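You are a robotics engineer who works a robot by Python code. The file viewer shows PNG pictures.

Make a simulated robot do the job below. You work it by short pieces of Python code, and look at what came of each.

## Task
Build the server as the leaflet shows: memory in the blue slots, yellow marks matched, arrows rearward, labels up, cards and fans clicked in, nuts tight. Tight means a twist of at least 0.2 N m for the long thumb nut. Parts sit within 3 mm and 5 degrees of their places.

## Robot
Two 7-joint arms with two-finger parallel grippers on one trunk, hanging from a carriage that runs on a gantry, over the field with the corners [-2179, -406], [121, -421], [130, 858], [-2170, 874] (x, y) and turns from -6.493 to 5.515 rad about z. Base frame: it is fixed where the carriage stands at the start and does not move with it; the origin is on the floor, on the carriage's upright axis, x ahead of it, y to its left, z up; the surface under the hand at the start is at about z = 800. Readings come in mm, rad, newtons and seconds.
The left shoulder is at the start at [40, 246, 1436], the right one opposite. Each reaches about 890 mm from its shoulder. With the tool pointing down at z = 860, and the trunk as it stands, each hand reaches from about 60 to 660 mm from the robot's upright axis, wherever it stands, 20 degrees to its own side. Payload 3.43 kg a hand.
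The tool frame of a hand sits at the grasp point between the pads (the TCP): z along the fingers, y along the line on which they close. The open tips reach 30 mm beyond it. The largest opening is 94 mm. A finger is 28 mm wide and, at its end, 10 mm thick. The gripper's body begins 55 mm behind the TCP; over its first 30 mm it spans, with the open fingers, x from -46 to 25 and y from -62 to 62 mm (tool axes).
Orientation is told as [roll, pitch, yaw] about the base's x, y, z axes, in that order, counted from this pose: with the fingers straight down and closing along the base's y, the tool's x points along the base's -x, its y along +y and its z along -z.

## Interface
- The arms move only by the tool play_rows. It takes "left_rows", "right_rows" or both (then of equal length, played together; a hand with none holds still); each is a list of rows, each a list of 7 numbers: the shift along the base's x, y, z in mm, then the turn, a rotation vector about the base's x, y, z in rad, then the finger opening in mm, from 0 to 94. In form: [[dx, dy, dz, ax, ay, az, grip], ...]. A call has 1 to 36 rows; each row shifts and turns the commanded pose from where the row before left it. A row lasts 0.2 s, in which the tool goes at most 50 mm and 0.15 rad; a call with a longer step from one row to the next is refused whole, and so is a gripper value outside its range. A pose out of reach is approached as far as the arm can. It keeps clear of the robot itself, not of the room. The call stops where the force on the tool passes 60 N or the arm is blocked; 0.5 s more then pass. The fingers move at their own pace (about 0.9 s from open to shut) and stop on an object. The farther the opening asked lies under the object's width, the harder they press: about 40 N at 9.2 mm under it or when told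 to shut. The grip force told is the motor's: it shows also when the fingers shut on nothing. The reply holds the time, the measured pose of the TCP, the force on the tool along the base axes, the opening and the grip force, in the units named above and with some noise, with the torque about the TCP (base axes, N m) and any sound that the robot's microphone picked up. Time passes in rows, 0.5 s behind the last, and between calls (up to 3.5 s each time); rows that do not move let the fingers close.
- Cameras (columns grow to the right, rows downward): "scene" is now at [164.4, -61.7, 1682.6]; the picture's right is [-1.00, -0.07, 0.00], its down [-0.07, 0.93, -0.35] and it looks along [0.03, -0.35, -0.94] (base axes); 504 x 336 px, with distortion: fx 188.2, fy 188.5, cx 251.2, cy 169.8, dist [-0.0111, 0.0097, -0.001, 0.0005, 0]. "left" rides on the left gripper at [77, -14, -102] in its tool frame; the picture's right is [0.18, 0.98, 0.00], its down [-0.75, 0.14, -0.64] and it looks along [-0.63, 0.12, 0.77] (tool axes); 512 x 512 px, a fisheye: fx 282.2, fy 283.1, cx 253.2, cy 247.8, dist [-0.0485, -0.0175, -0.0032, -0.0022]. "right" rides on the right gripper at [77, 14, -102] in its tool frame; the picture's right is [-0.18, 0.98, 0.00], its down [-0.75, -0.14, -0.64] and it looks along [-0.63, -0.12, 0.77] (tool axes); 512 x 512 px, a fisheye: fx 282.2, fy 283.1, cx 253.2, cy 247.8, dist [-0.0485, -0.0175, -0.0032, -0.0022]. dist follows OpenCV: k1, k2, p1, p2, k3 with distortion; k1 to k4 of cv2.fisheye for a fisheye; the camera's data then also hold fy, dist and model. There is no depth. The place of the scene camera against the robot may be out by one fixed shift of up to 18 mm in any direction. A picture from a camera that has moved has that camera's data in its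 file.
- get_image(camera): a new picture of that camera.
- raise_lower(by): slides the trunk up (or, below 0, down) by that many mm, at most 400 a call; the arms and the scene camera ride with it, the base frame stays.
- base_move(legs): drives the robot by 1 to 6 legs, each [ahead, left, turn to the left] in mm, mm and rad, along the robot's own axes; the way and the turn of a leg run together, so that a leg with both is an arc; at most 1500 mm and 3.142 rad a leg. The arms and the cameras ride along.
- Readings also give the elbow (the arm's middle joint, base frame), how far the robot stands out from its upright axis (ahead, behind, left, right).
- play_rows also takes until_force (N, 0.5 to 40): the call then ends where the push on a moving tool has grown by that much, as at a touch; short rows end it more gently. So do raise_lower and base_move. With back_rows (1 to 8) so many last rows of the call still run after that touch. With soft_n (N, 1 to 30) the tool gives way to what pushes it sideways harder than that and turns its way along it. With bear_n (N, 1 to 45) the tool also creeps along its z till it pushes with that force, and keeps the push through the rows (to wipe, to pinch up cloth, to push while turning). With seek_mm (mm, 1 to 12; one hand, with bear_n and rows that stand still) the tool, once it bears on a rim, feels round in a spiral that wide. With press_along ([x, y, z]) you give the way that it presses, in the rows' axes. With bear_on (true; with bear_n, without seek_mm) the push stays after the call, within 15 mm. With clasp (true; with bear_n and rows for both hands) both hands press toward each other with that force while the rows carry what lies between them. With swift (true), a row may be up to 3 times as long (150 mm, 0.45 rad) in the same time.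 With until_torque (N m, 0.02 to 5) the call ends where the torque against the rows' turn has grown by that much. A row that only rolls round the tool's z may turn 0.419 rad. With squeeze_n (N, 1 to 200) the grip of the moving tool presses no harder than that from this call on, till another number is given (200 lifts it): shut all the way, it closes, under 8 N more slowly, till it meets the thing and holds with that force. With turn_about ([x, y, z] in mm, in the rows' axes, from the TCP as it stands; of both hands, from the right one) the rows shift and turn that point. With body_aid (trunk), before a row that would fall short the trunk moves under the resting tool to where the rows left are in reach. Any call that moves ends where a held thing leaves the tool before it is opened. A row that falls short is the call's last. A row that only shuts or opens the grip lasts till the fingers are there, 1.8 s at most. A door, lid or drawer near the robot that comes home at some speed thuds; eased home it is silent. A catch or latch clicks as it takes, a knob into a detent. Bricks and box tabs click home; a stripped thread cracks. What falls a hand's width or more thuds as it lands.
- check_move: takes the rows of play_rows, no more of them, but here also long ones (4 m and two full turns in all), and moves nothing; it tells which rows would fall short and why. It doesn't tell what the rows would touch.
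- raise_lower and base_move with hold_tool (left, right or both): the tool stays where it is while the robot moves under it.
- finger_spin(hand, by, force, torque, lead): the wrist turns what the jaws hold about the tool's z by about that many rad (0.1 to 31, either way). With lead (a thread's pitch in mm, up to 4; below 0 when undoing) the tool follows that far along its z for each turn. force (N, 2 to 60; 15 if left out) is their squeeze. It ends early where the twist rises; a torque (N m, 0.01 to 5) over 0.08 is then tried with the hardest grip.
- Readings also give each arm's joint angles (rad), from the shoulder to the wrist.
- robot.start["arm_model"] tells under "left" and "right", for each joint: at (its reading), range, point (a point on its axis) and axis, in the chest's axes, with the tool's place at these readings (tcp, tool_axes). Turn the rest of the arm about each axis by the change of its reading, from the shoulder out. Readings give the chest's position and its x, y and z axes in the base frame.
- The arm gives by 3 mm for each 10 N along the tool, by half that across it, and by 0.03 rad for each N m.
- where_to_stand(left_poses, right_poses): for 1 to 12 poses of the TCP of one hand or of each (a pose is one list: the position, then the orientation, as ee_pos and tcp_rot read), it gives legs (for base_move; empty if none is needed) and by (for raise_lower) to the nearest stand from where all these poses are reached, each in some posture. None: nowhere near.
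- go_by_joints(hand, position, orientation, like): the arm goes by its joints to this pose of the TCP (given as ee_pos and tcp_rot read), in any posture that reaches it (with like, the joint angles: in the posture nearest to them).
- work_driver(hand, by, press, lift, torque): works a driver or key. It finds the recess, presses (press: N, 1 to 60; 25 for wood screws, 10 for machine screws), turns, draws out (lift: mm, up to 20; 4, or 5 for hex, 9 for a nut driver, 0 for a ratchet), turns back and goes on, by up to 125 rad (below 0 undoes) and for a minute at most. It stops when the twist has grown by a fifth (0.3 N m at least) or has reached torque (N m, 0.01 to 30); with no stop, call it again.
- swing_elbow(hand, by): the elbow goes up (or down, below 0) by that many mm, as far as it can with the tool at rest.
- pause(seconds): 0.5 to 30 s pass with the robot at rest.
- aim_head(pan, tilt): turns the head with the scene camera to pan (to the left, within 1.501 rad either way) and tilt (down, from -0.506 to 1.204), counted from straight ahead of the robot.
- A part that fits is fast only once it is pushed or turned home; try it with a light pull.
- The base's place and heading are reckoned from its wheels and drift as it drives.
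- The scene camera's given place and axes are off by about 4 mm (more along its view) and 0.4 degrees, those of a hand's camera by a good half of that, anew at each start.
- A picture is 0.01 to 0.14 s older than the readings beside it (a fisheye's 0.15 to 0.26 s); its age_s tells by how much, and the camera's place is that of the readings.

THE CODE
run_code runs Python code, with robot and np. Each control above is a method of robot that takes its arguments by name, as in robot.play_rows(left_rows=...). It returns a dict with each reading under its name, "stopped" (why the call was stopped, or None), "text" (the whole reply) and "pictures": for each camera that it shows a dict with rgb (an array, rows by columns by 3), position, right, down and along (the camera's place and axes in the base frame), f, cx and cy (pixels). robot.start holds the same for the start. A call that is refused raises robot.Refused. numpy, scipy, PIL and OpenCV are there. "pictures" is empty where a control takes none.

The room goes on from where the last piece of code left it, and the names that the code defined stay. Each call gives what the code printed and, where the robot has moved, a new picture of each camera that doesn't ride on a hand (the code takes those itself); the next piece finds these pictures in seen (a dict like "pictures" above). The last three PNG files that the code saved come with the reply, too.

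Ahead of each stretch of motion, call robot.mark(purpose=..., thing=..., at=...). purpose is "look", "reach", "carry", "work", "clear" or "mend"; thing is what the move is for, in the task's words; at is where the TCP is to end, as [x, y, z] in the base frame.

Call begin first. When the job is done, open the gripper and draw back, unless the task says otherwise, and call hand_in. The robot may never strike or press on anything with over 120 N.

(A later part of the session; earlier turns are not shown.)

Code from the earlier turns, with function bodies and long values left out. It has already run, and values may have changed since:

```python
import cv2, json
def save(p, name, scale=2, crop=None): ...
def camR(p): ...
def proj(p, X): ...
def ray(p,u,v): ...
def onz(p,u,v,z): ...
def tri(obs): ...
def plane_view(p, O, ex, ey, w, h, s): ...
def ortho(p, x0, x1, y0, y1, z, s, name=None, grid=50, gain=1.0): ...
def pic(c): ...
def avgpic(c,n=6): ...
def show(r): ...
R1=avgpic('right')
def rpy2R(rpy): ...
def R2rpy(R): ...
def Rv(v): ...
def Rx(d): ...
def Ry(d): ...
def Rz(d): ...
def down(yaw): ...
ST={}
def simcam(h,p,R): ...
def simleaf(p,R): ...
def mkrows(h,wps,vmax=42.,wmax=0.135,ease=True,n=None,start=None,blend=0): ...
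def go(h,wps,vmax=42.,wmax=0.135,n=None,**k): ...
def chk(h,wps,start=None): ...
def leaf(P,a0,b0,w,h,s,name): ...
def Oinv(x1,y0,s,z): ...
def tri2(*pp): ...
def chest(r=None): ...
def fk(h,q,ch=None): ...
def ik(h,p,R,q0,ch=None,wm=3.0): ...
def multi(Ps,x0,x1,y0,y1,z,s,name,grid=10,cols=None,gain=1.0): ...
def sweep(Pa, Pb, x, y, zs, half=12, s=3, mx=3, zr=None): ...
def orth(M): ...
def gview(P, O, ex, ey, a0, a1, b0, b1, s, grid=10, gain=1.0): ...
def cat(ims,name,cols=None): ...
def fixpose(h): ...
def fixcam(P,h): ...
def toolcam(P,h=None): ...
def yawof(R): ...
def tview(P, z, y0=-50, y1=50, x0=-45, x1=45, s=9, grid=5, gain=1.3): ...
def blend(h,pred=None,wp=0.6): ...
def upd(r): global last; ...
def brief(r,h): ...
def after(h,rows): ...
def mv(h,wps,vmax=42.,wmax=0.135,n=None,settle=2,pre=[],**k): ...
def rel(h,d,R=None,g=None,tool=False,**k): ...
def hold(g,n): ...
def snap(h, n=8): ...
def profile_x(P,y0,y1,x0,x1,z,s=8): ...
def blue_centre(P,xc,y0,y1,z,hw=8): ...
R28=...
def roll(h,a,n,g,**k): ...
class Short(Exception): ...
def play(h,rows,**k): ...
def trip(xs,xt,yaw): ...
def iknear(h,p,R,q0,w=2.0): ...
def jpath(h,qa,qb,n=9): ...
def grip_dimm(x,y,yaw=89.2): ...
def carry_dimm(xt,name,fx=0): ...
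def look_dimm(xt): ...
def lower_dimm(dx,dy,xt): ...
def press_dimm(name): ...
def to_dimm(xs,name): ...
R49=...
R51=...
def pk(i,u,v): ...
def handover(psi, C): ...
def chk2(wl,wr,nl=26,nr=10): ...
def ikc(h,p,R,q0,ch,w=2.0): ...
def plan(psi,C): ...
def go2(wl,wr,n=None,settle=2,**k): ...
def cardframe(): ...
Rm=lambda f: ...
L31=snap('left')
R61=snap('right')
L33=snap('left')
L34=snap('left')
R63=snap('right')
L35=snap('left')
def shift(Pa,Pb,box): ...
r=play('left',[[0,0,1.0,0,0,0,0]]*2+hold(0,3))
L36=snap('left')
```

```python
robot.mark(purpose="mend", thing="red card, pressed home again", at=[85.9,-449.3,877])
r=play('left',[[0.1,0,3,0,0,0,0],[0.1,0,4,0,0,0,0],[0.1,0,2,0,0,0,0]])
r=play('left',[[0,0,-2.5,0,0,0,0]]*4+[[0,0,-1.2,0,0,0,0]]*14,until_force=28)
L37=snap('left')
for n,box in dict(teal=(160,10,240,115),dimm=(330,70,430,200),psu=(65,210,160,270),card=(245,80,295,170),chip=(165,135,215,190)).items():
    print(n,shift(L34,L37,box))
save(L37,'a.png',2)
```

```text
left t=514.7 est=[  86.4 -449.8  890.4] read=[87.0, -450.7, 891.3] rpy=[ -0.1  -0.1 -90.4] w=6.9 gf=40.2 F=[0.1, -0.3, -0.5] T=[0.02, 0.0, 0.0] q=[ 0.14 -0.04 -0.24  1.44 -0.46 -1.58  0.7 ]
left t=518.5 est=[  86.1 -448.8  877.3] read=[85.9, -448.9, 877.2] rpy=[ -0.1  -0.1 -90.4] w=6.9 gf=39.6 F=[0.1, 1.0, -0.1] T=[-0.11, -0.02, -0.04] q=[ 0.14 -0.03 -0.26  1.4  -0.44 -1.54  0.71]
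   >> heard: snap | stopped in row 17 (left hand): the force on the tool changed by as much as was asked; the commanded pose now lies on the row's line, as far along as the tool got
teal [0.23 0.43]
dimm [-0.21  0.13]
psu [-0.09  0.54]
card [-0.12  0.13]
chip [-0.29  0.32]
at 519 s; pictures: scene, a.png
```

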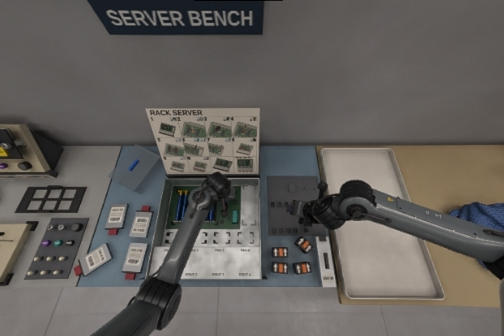

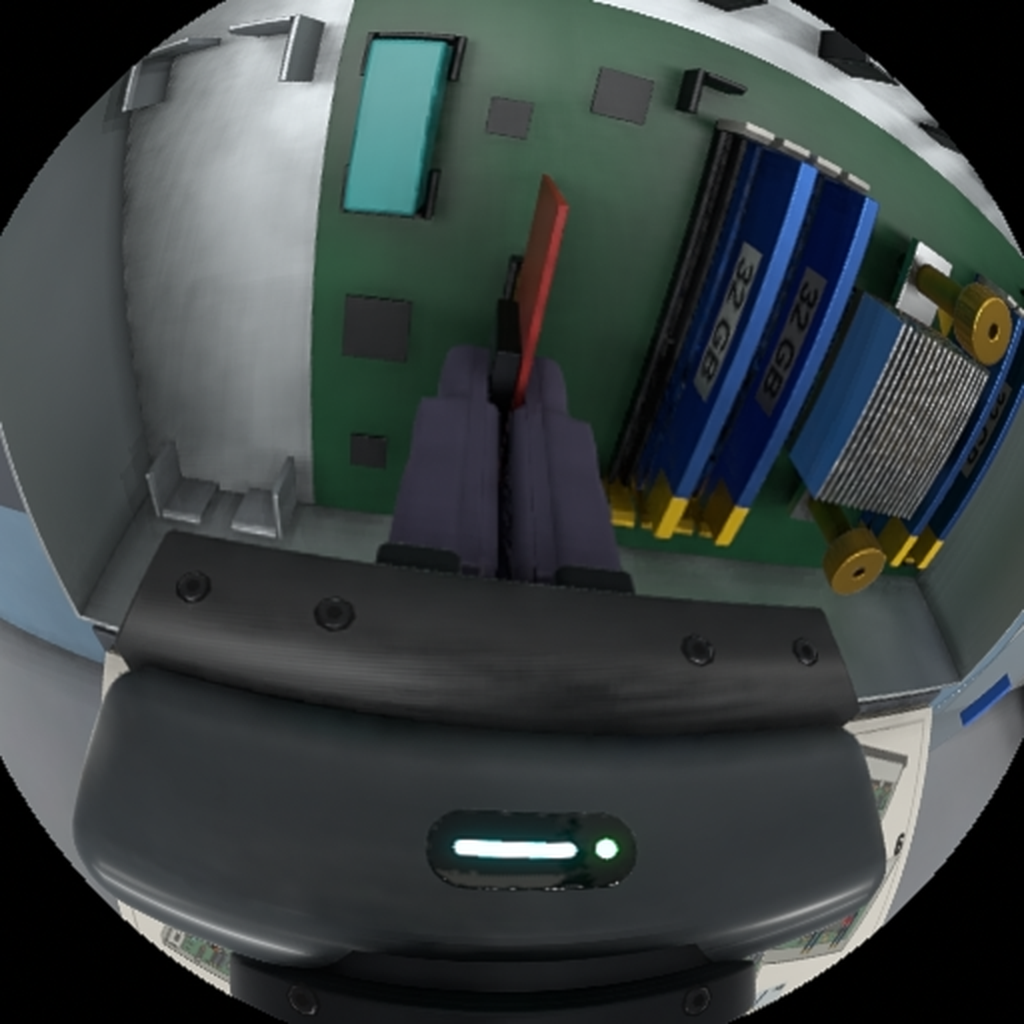

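```python
robot.mark(purpose="work", thing="light pull on the red card", at=[86,-449,878])
r=play('left',[[0,0,0.4,0,0,0,0]]*5+hold(0,2),until_force=2)
L38=snap('left')
for n,box in dict(teal=(160,10,240,115),dimm=(330,70,430,200),psu=(65,210,160,270),card=(245,80,295,170),chip=(165,135,215,190)).items():
    print(n,shift(L37,L38,box))
```

```text
left t=519.4 est=[  86.1 -448.8  877.3] read=[85.9, -448.9, 877.2] rpy=[ -0.1  -0.1 -90.4] w=6.9 gf=40.4 F=[-0.1, 0.5, 0.2] T=[-0.16, -0.1, 0.01] q=[ 0.14 -0.02 -0.26  1.4  -0.44 -1.54  0.71]
   >> stopped in row 2 (left hand): the force on the tool changed by as much as was asked; the commanded pose now lies on the row's line, as far along as the tool got
teal [-0.03 -0.02]
dimm [-0.06 -0.02]
psu [-0.02  0.  ]
card [ 0.01 -0.04]
chip [-0.04  0.02]
at 519 s; pictures: scene
```

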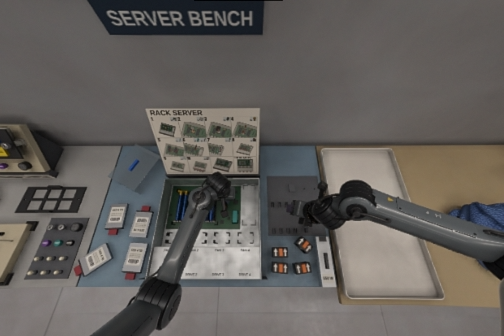

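```python
multi([R1,R49,R63],-380,-280,-300,-100,858,4,'b.png',grid=10,gain=1.3)
multi([L31,L37,R28,R51],-65,35,-545,-335,805,3.6,'a.png',grid=10,gain=1.3)
for n,P in dict(L31=L31,L37=L37,R28=R28,R51=R51,R1=R1,R49=R49,R63=R63).items(): print(n,np.round(P['position'],1))
```

```text
L31 [  72.8 -375.5 1017.5]
L37 [  75.8 -373.3  979.9]
R28 [ 242.4 -299.4 1011.7]
R51 [ -33.3 -364.5  970.5]
R1 [-258.2 -159.5 1193.3]
R49 [-143.4 -359.7  979.6]
R63 [-249.1 -417.  1105.1]
at 519 s; pictures: b.png, a.png
```

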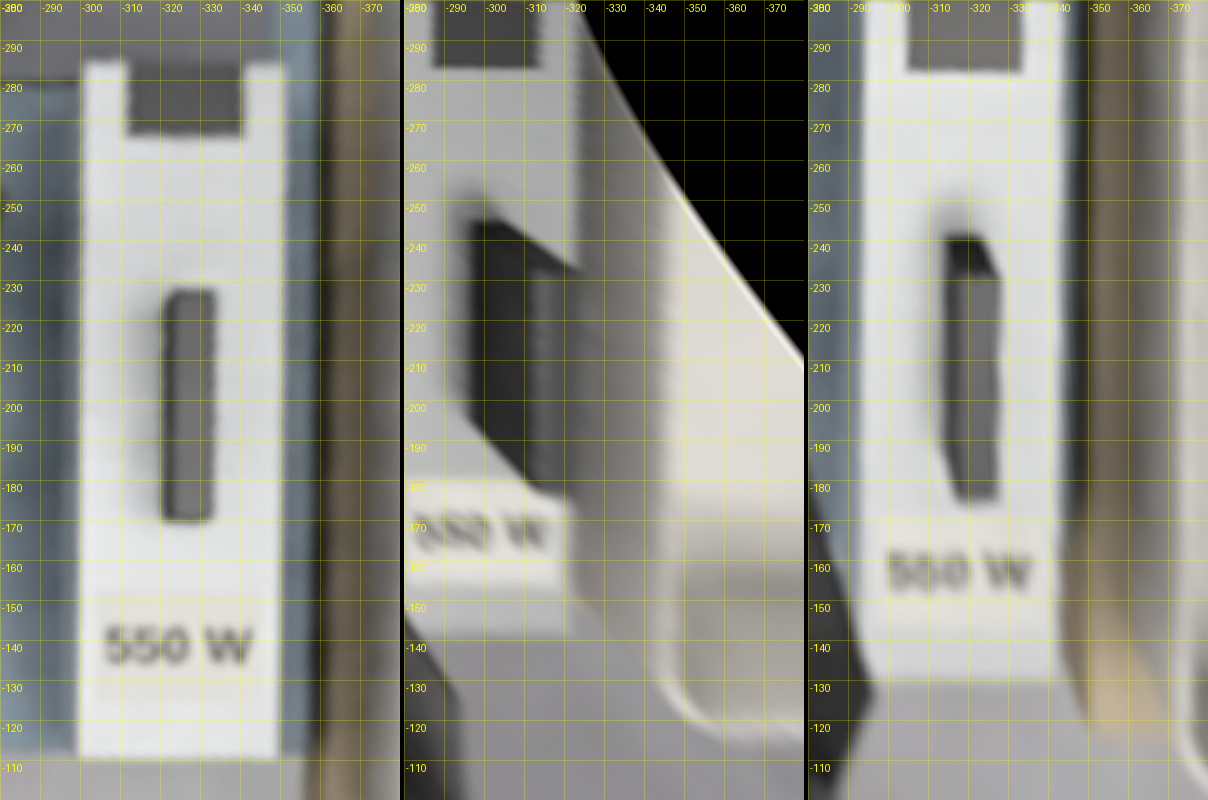

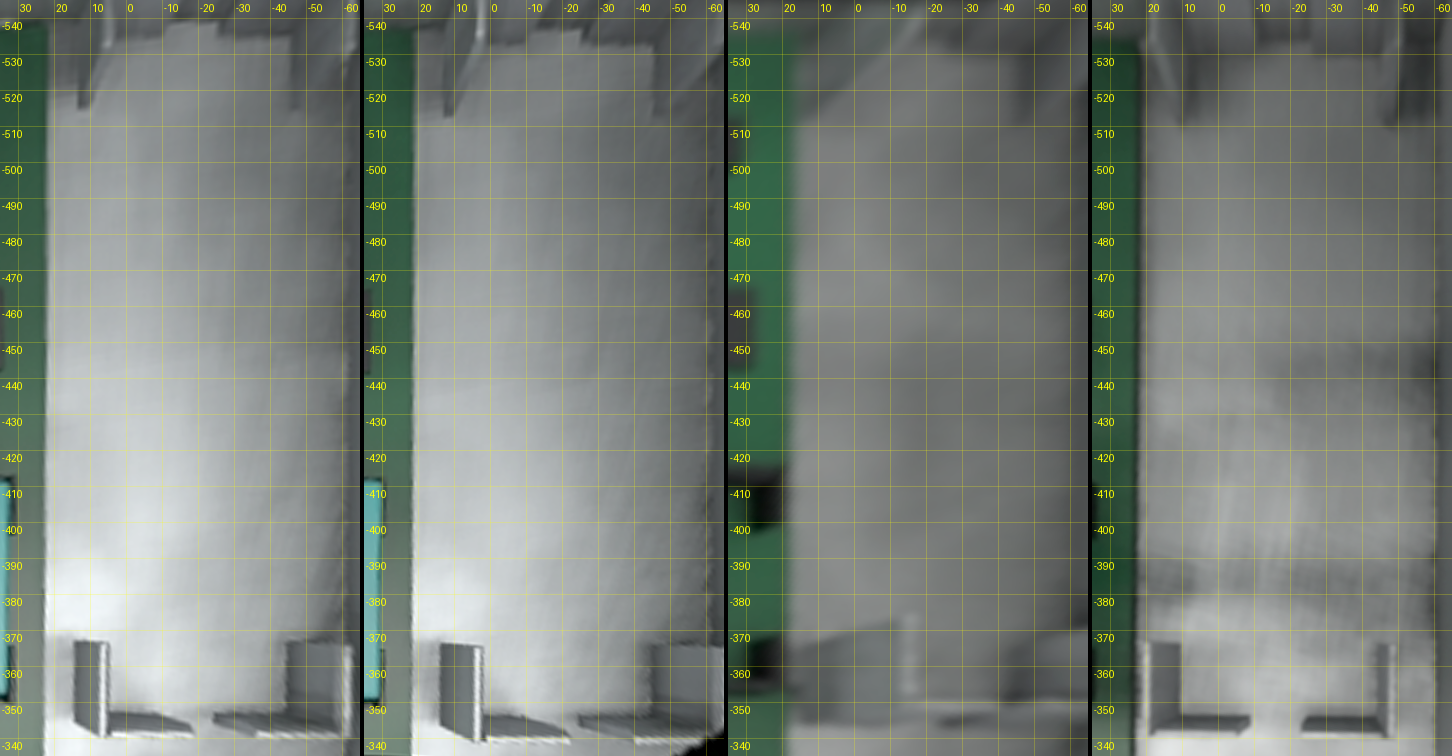

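```python
Rp=down(89.4)
print('PSU'); chk('right',[([-300,-240,950],Rp,30),([-326.5,-200,905],Rp,30),([-326.5,-200,872],Rp,30)])
print('PSU carry'); chk('right',[([-326.5,-200,905],Rp,30),([-326.5,-200,872],Rp,30),([-326.5,-210,975],Rp,30),([-16.5,-439,985],Rp,30),([-16.5,-439,875],Rp,30)])
Rl=down(-90.5)
for dx,dy in [(0,0),(0,100),(0,180),(-60,100),(-60,180)]:
    for tgt in [(-137,-233),(-135,-175)]:
        print('left',dx,dy,tgt,end=' ')
        r=robot.check_move(left_rows=mkrows('left',[([86,-440,990],Rl,20),([tgt[0]-dx,tgt[1]-dy,960],Rl,20),([tgt[0]-dx,tgt[1]-dy,885],Rl,20)],n=20),right_rows=mkrows('right',[([-400,-350,1050],Rp,30)],n=8)+hold(30,12)); print(r['text'][:230])
```

```text
PSU
every row is in reach
PSU carry
every row is in reach
left 0 0 (-137, -233) every row is in reach
left 0 0 (-135, -175) every row is in reach
left 0 100 (-137, -233) every row is in reach
left 0 100 (-135, -175) every row is in reach
left 0 180 (-137, -233) every row is in reach
left 0 180 (-135, -175) every row is in reach
left -60 100 (-137, -233) every row is in reach
left -60 100 (-135, -175) every row is in reach
left -60 180 (-137, -233) every row is in reach
left -60 180 (-135, -175) every row is in reach
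at 519 s; pictures: scene
```

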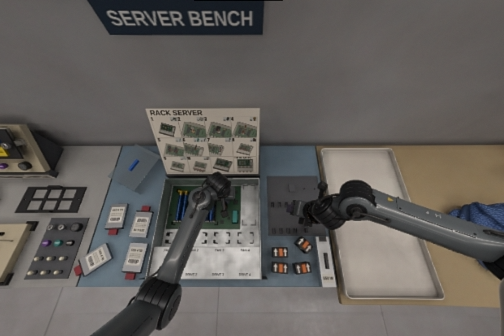

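```python
robot.mark(purpose="clear", thing="red card", at=[86,-449,930])
r=play('left',hold(18,1))
robot.mark(purpose="reach", thing="power supply (right hand); left hand draws back", at=[-326.5,-200,905])
pl=ST['left']['p']
go2([(pl+[0,0,55],None,18),([110,-435,975],Rl,18),([180,-405,990],Rl,18)],[([-300,-240,955],Rp,30),([-326.5,-200,905],Rp,30)])
R64=snap('right'); L39=snap('left')
save(R64,'a.png',2); save(L39,'c.png',2)
multi([R64],-370,-280,-310,-150,852.5,6,'b.png',grid=10,gain=1.3)
```

```text
left t=520.1 est=[  86.7 -448.5  877.6] read=[87.7, -448.1, 878.1] rpy=[ -0.1  -0.1 -90.4] w=18.0 gf=0.2 F=[0.1, -1.2, 0.6] T=[-0.01, 0.01, -0.02] q=[ 0.14 -0.02 -0.26  1.4  -0.44 -1.54  0.71]
left t=523.7 est=[ 180.2 -405.3  989.9] read=[181.3, -406.1, 990.0] rpy=[  0.1   0.1 -90.6] w=18.0 gf=0.0 F=[-0.1, 0.1, 0.3] T=[0.01, 0.0, 0.0] q=[ 1.18  0.73 -1.66  1.82 -1.3  -0.36  2.62]
right t=523.7 est=[-326.3 -199.7  905.8] read=[-326.0, -201.1, 906.6] rpy=[-0.1  0.  89.4] w=30.3 gf=0.1 F=[-0.2, 0.0, 0.6] T=[-0.01, -0.02, 0.01] q=[ 0.71  1.22 -1.7   2.13 -0.8  -0.7  -0.92]
at 524 s; pictures: scene, a.png, c.png, b.png
```

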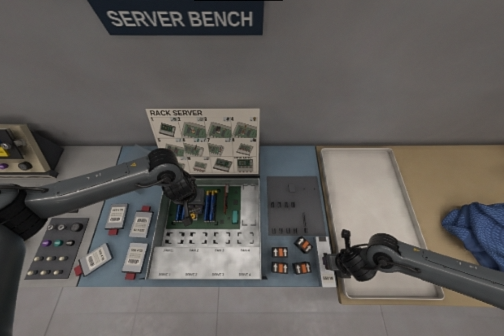

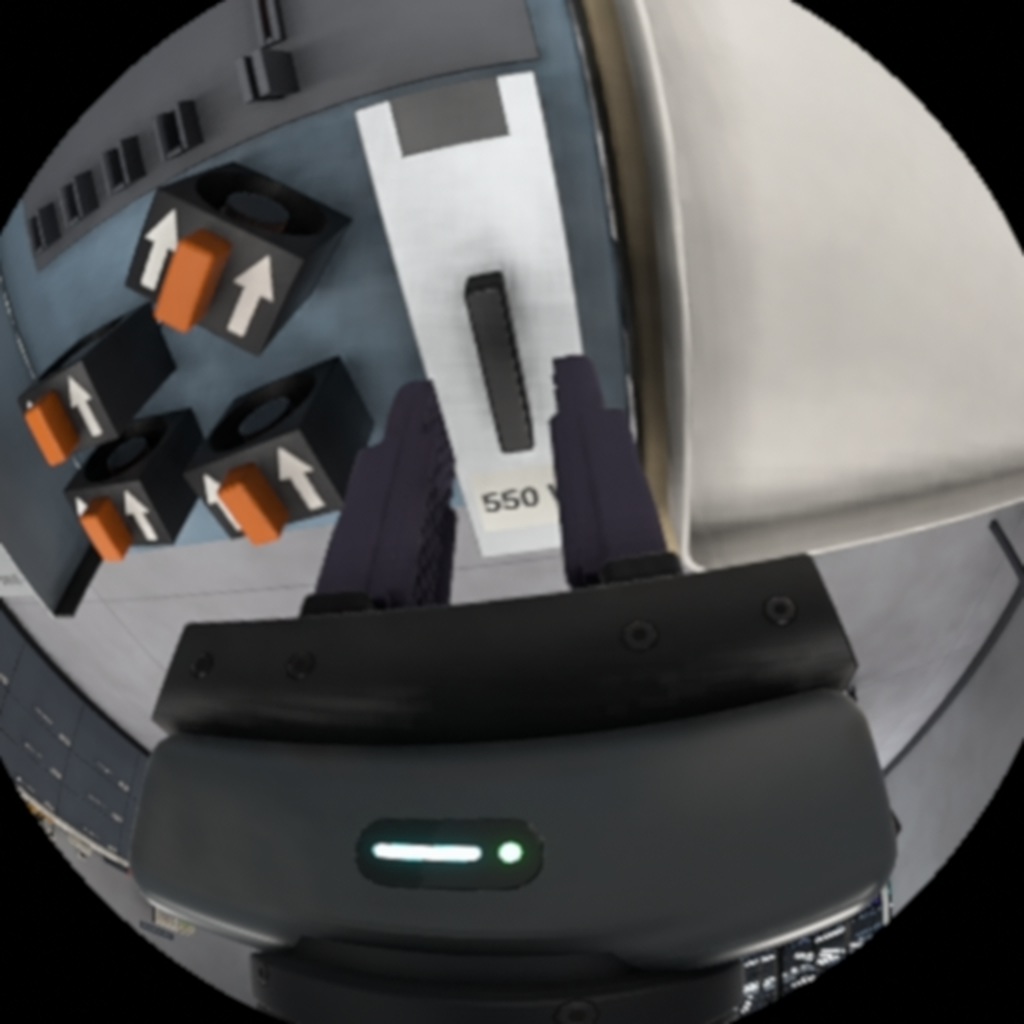

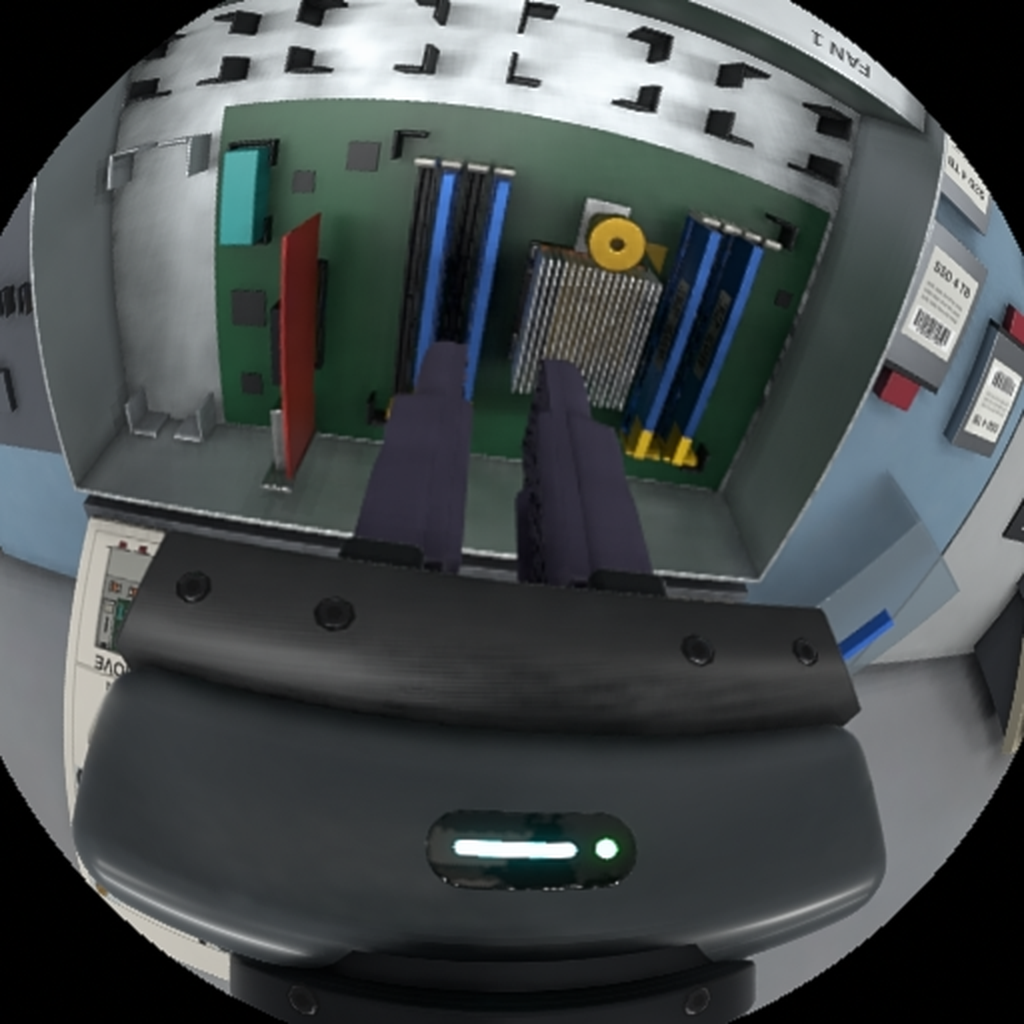

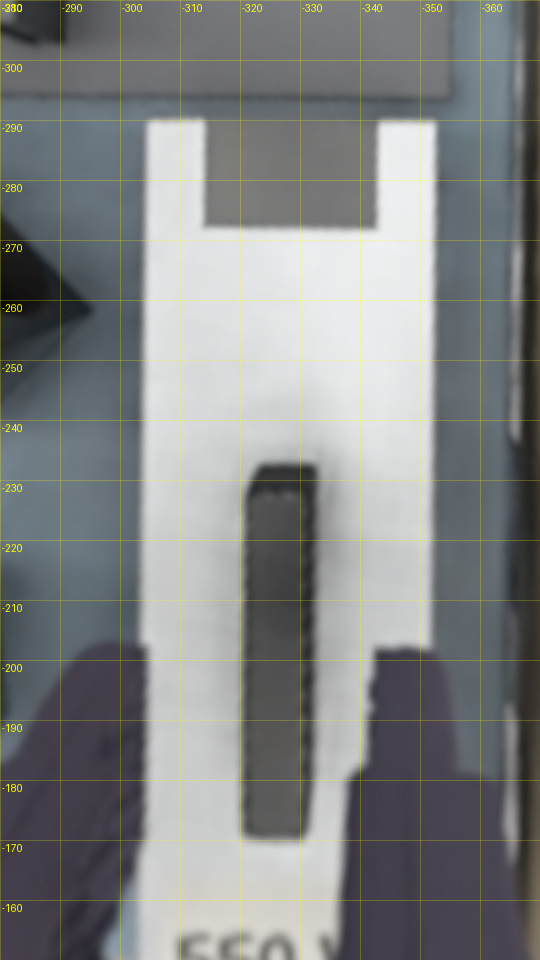

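```python
multi([R63,R64,R49],-365,-290,-310,-100,840,4.5,'b.png',grid=10,gain=1.0)
```

```text
at 524 s; pictures: b.png
```

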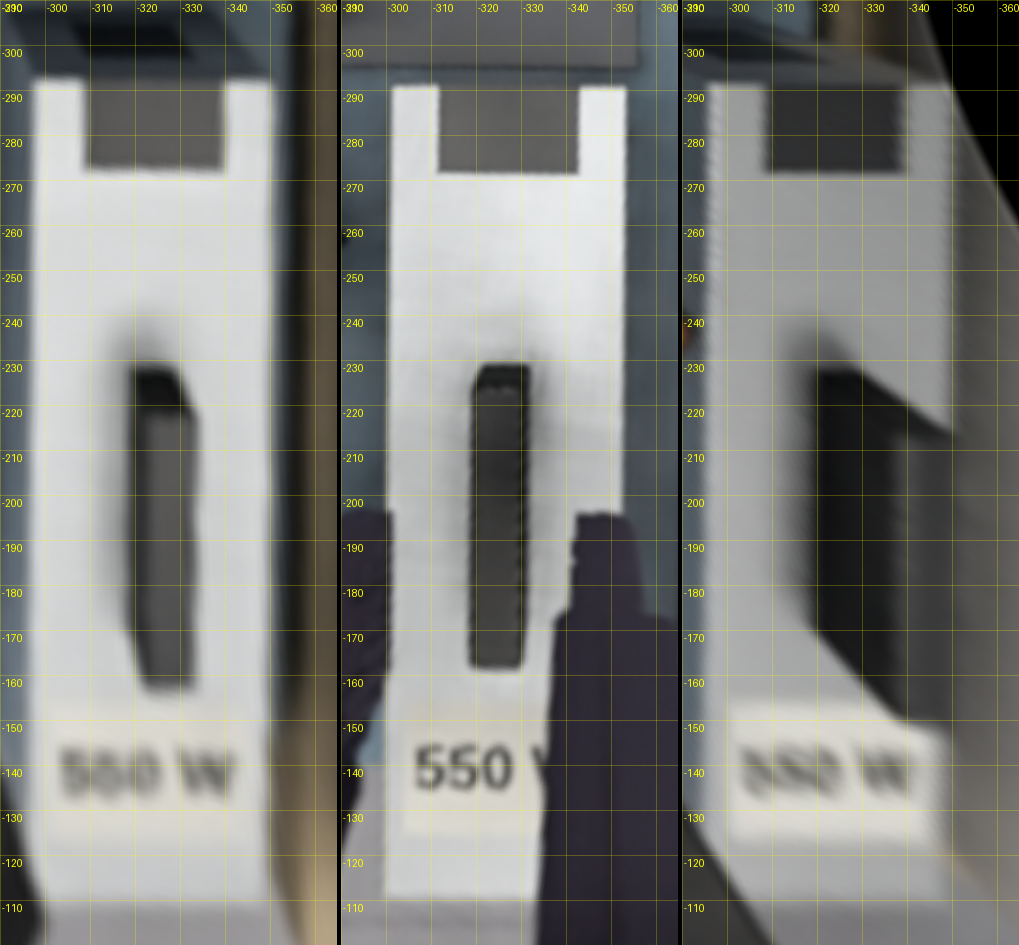

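```python
robot.mark(purpose="reach", thing="power supply handle", at=[-326.2,-200.3,871.5])
r=mv('right',[([-326.2,-200.3,871.8],down(89.5),24)],vmax=14,settle=1)
r=play('right',hold(0,1))
r=play('right',hold(0,1))
R65=snap('right'); save(R65,'a.png',2)
tview(R65,32,-45,45,-110,100,s=4.5,grid=10,gain=1.0).save('b.png')
```

```text
right t=524.8 est=[-326.2 -200.4  872.2] read=[-325.5, -202.5, 872.5] rpy=[-0.   0.  89.4] w=24.1 gf=0.0 F=[-0.2, -0.2, 0.0] T=[0.01, 0.0, 0.01] q=[ 0.66  1.16 -1.72  2.02 -0.71 -0.69 -1.  ]
right t=525.6 est=[-326.  -200.5  872.5] read=[-325.2, -202.4, 872.5] rpy=[-0.1  0.  89.4] w=11.8 gf=39.9 F=[1.1, -1.0, 0.0] T=[-0.03, 0.0, 0.03] q=[ 0.66  1.16 -1.72  2.02 -0.71 -0.69 -1.  ]
right t=525.9 est=[-326.  -200.5  872.6] read=[-325.2, -202.4, 872.5] rpy=[-0.1  0.  89.5] w=11.8 gf=39.6 F=[1.2, -0.3, -0.3] T=[0.19, 0.0, 0.01] q=[ 0.66  1.16 -1.72  2.02 -0.71 -0.69 -1.  ]
at 526 s; pictures: scene, a.png, b.png
```

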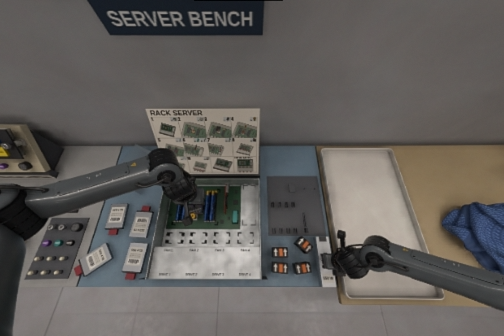

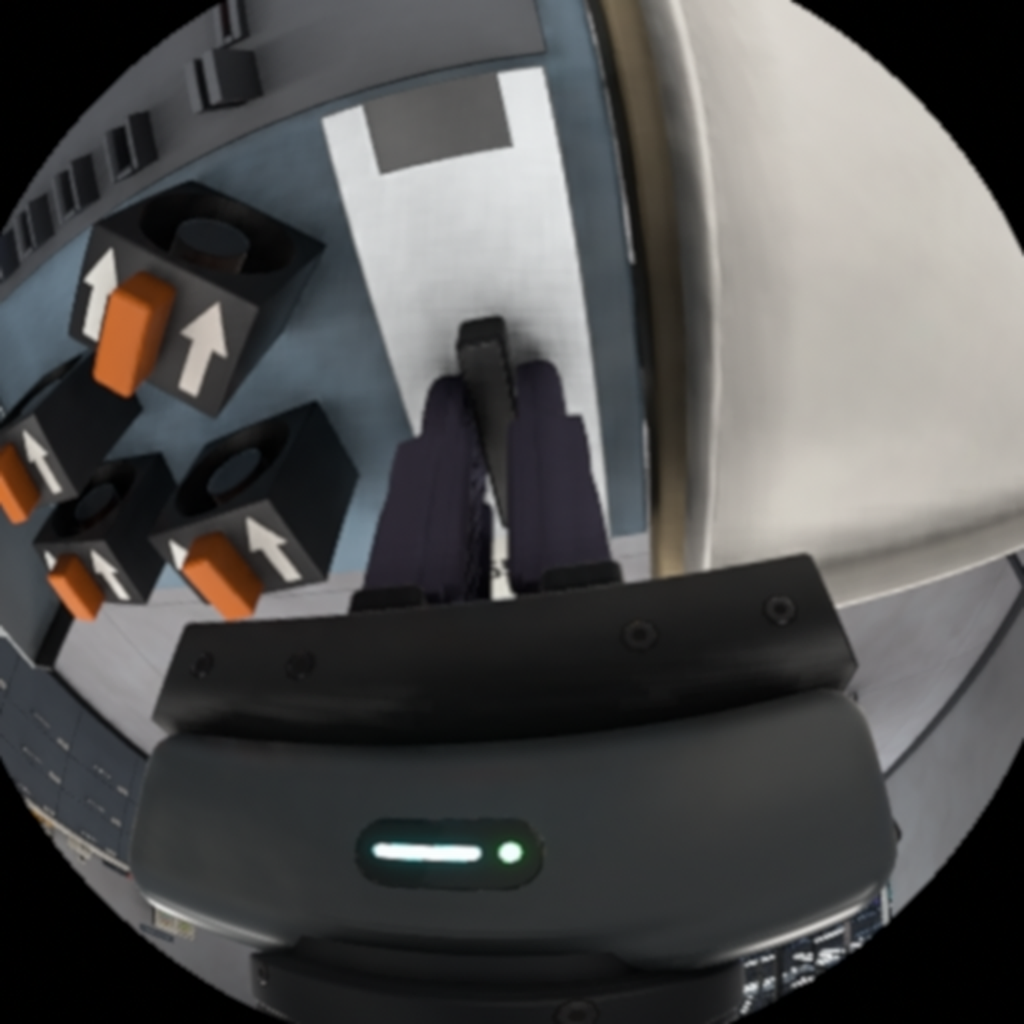

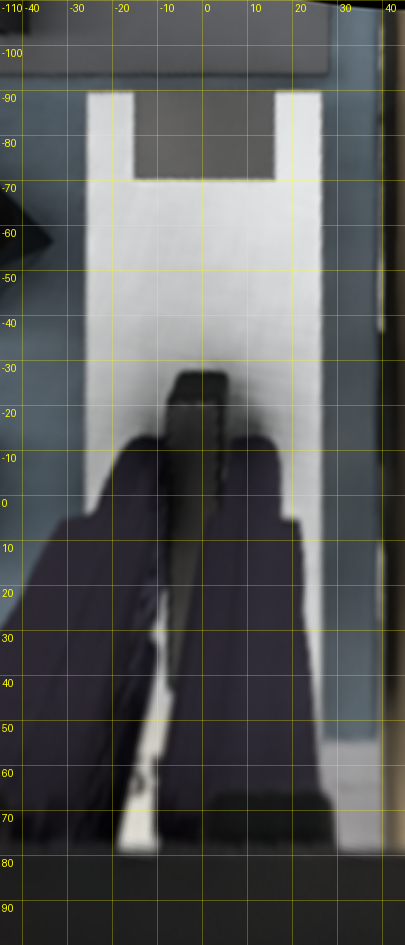

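```python
robot.mark(purpose="carry", thing="power supply to its seat", at=[-16.5,-438,912])
Rp=down(89.5)
wps=[([-326,-200.5,890],None,0),([-322,-208,955],Rp,0),([-280,-250,990],Rp,0),([-60,-410,990],Rp,0),([-16.5,-436,975],Rp,0),([-16.5,-437,950],Rp,0)]
chk('right',wps)
r=mv('right',wps,vmax=32,settle=0)
r=mv('right',[([-16.5,-438,912],Rp,0)],vmax=14,settle=2)
R66=snap('right'); L40=snap('left'); save(R66,'a.png',2); save(L40,'c.png',2)
tview(R66,32,-45,45,-110,100,s=4.5,grid=10,gain=1.0).save('b.png')
```

```text
every row is in reach
right t=529.7 est=[ -16.9 -436.7  949.5] read=[-17.5, -437.9, 947.8] rpy=[ 0.  -0.1 89.7] w=11.8 gf=40.0 F=[0.7, -0.3, -6.5] T=[0.0, 0.01, 0.0] q=[ 1.27  0.09 -1.89  1.32 -1.16 -0.2  -0.33]
right t=531.4 est=[ -17.  -437.8  911.9] read=[-17.2, -439.0, 911.8] rpy=[ 0.  -0.1 89.7] w=11.8 gf=39.9 F=[-0.2, -0.2, -7.1] T=[0.0, 0.02, 0.0] q=[ 1.22  0.05 -1.93  1.22 -1.1  -0.21 -0.4 ]
at 531 s; pictures: scene, a.png, c.png, b.png
```

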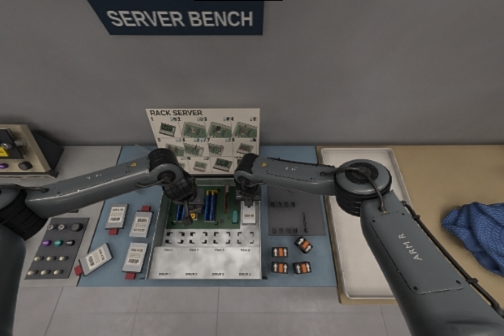

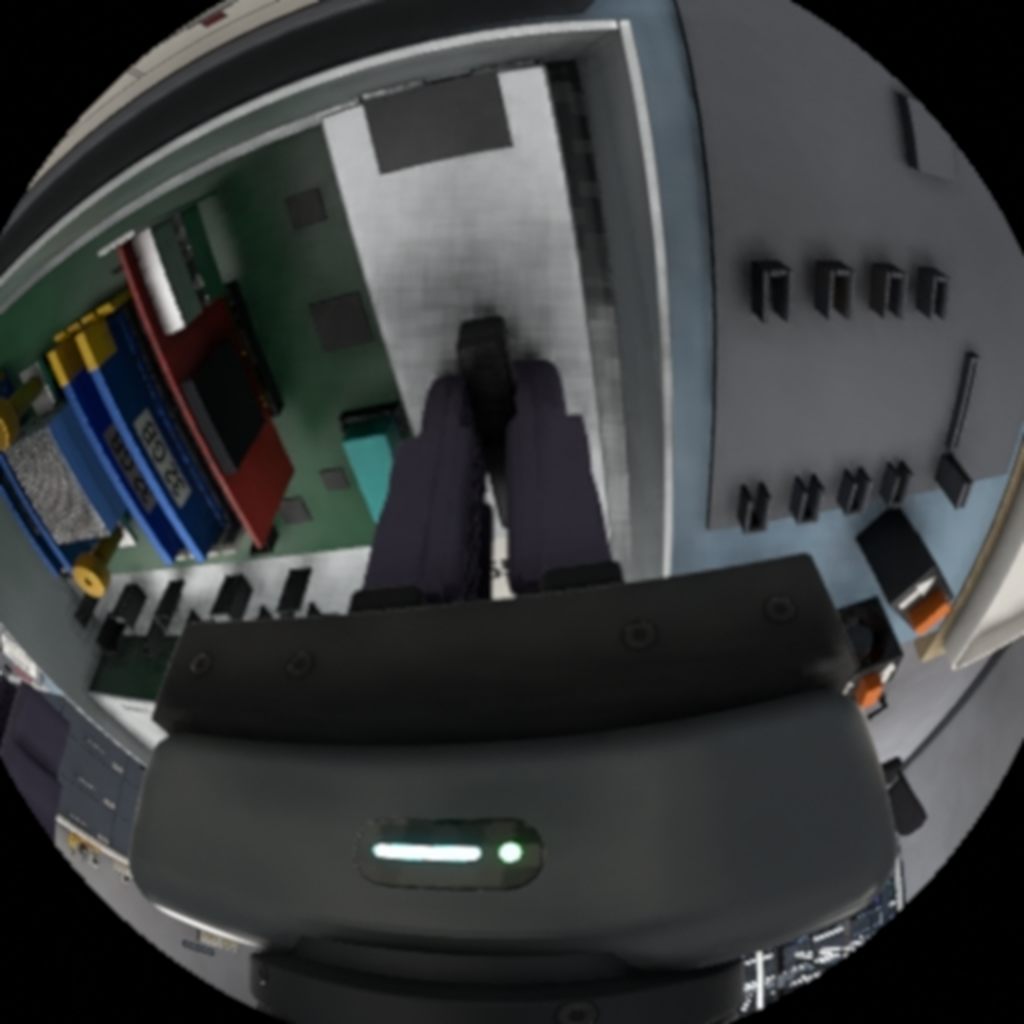

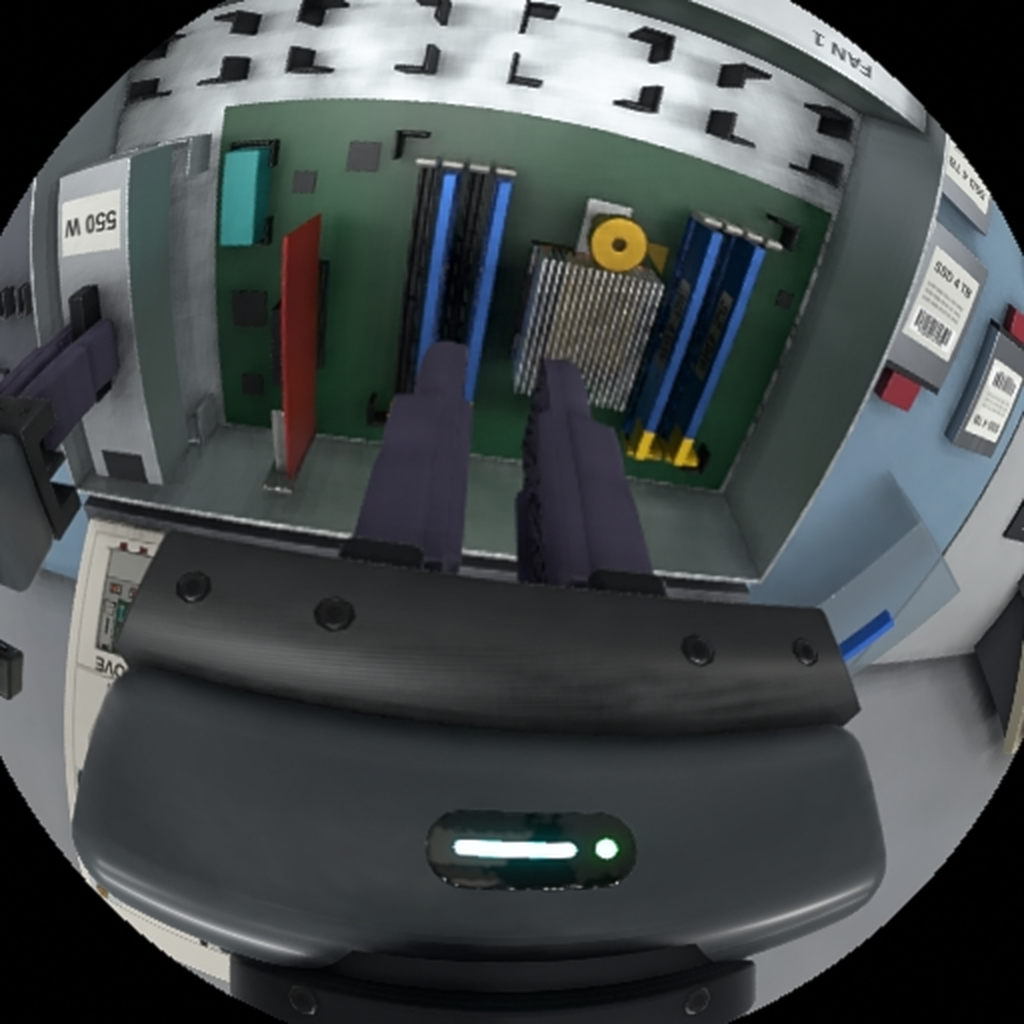

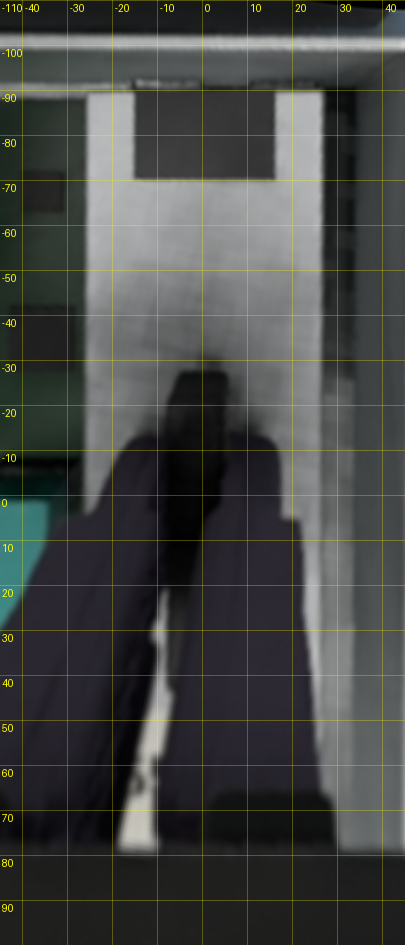

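```python
multi([R66,L31,R51],-75,75,-555,-335,811.5,3.4,'b.png',grid=10,gain=1.6)
multi([R66,L31,L37,R51],-75,35,-555,-495,830,6,'a.png',grid=5,gain=1.5,cols=2)
```

```text
at 531 s; pictures: b.png, a.png
```

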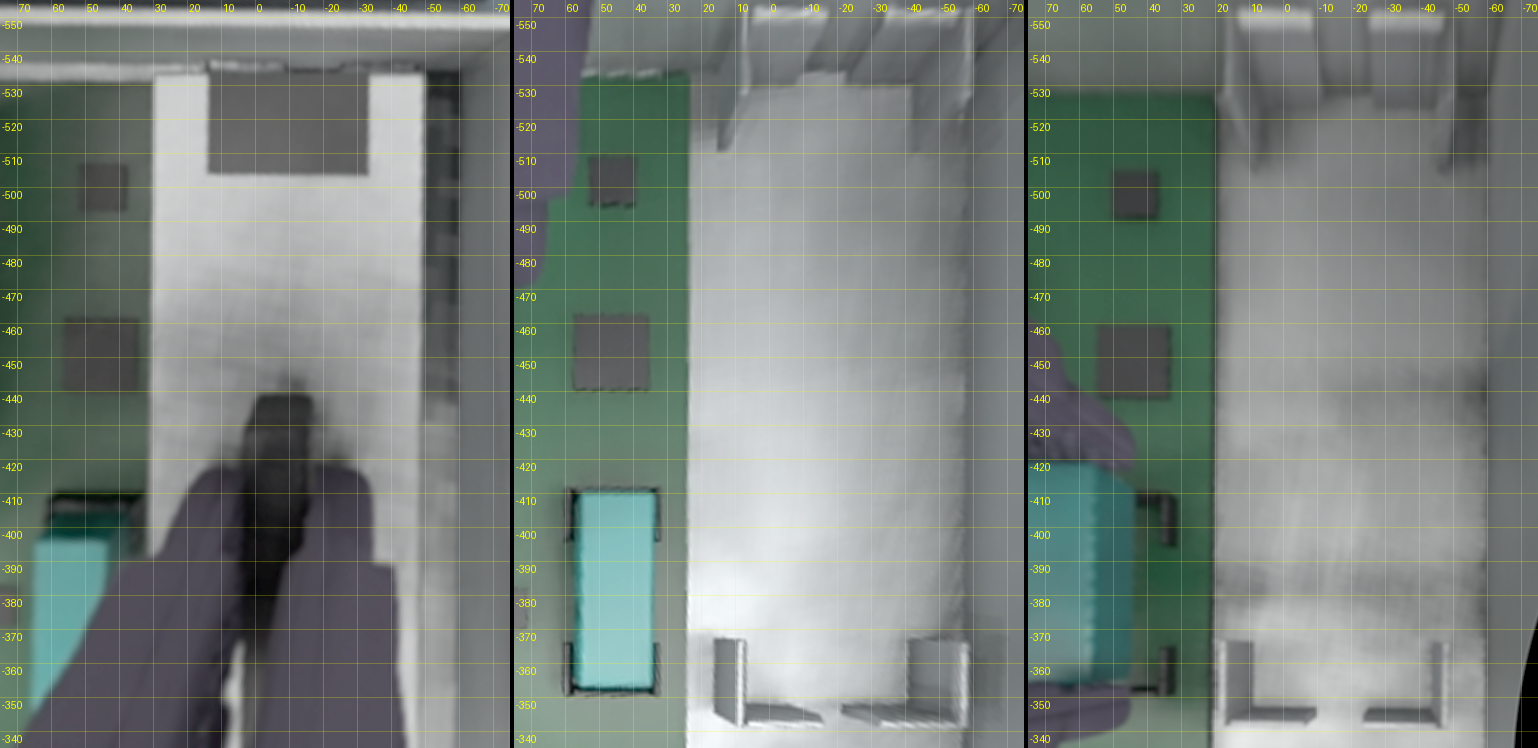

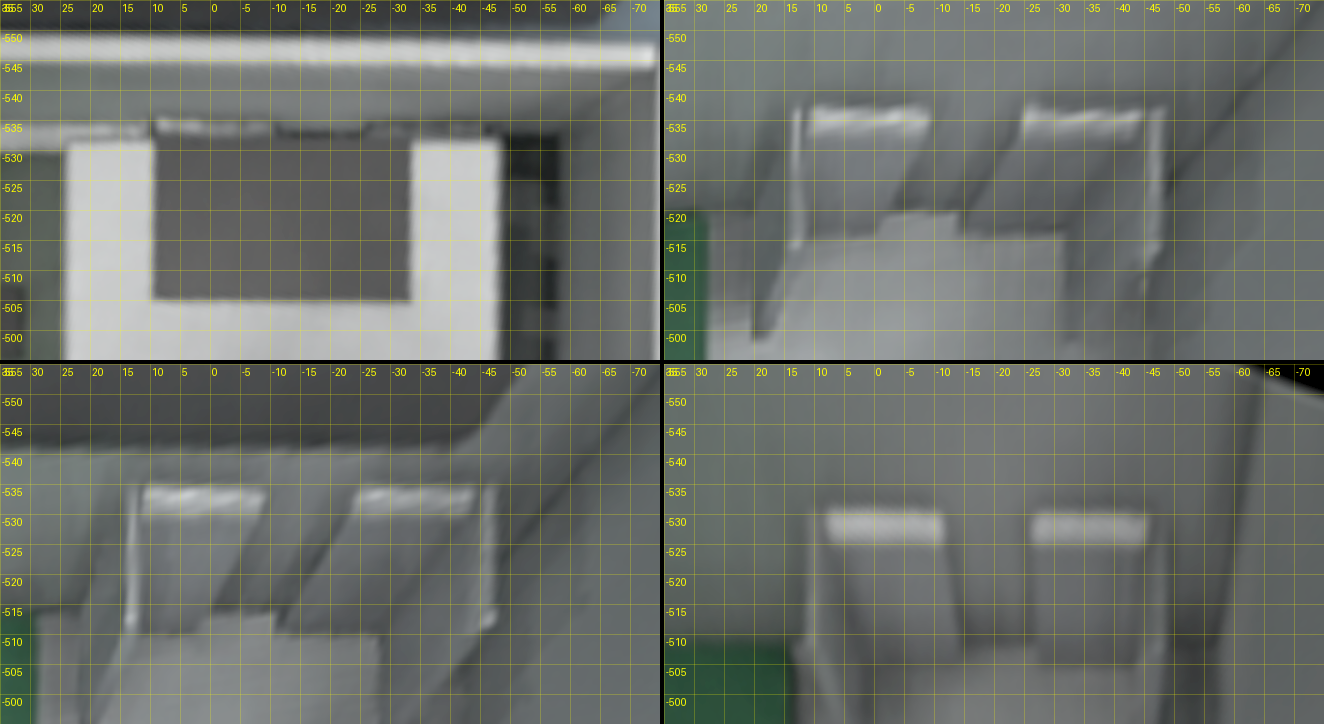

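```python
multi([L31,L37,R51,L39],-65,35,-385,-330,829,6.5,'a.png',grid=5,gain=1.3,cols=2)
multi([L31,L37,R51,R66],25,75,-520,-430,811.5,6.5,'b.png',grid=5,gain=1.8,cols=4)
```

```text
at 531 s; pictures: a.png, b.png
```

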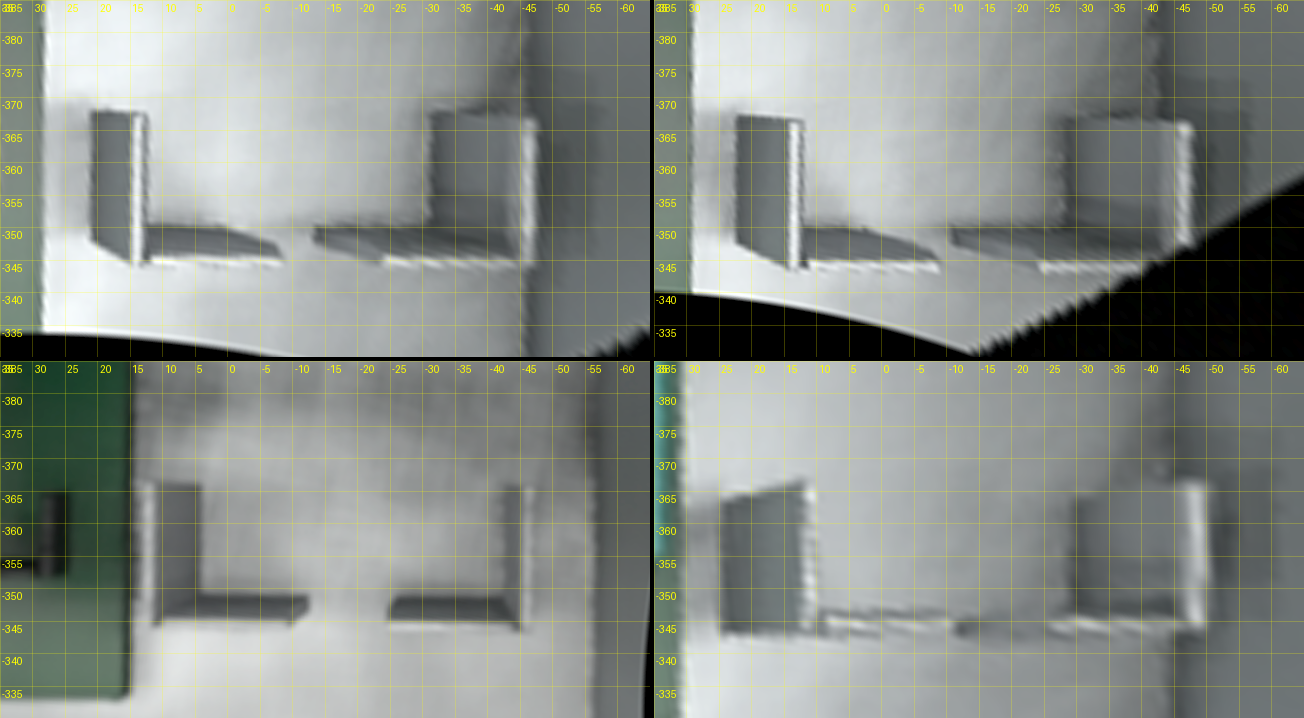

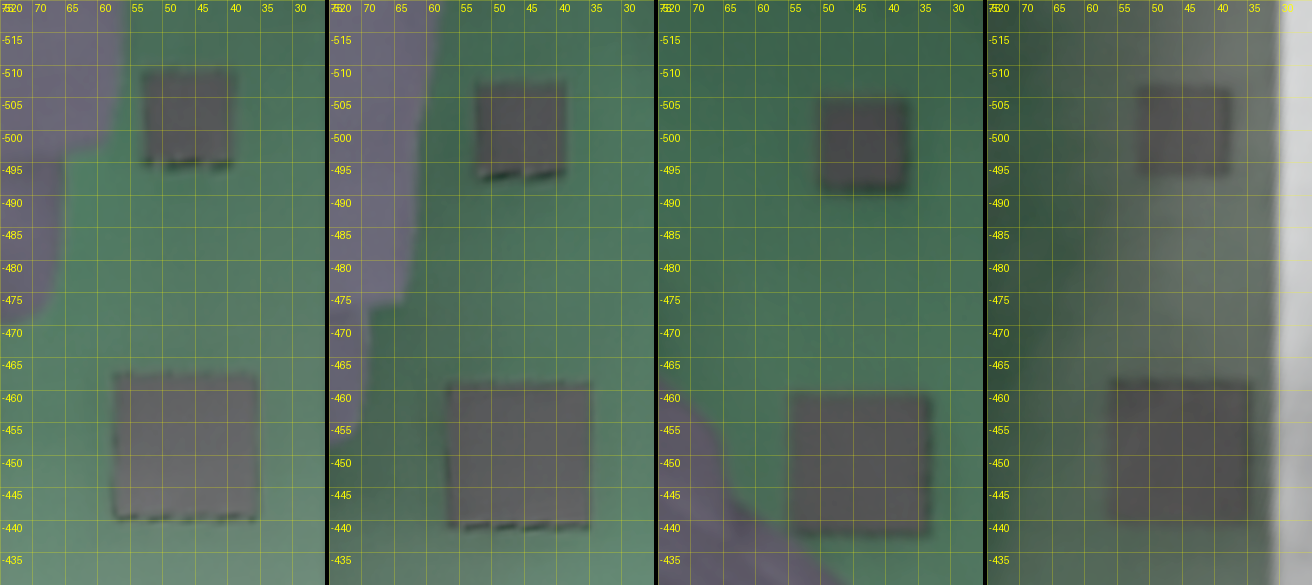

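```python
robot.mark(purpose="carry", thing="power supply into its brackets", at=[-17,-439.2,877])
rows=[[0,-0.7,-3,0,0,-0.001,0],[0,-0.7,-3,0,0,-0.001,0]]+[[0,0,-3,0,0,0,0]]*7+[[0,0,-1.5,0,0,0,0]]*12
r=play('right',rows,until_force=10)
R67=snap('right'); L41=snap('left'); save(R67,'a.png',2); save(L41,'c.png',2)
```

```text
right t=535.5 est=[ -16.9 -439.9  876.9] read=[-16.9, -441.5, 876.7] rpy=[ 0.   0.4 89.4] w=11.8 gf=39.6 F=[0.6, -3.3, -6.3] T=[-0.1, -0.03, 0.07] q=[ 1.15  0.01 -1.96  1.09 -1.03 -0.2  -0.46]
   >> stopped in row 18 (right hand): the force on the tool changed by as much as was asked; the commanded pose now lies on the row's line, as far along as the tool got
at 536 s; pictures: scene, a.png, c.png
```

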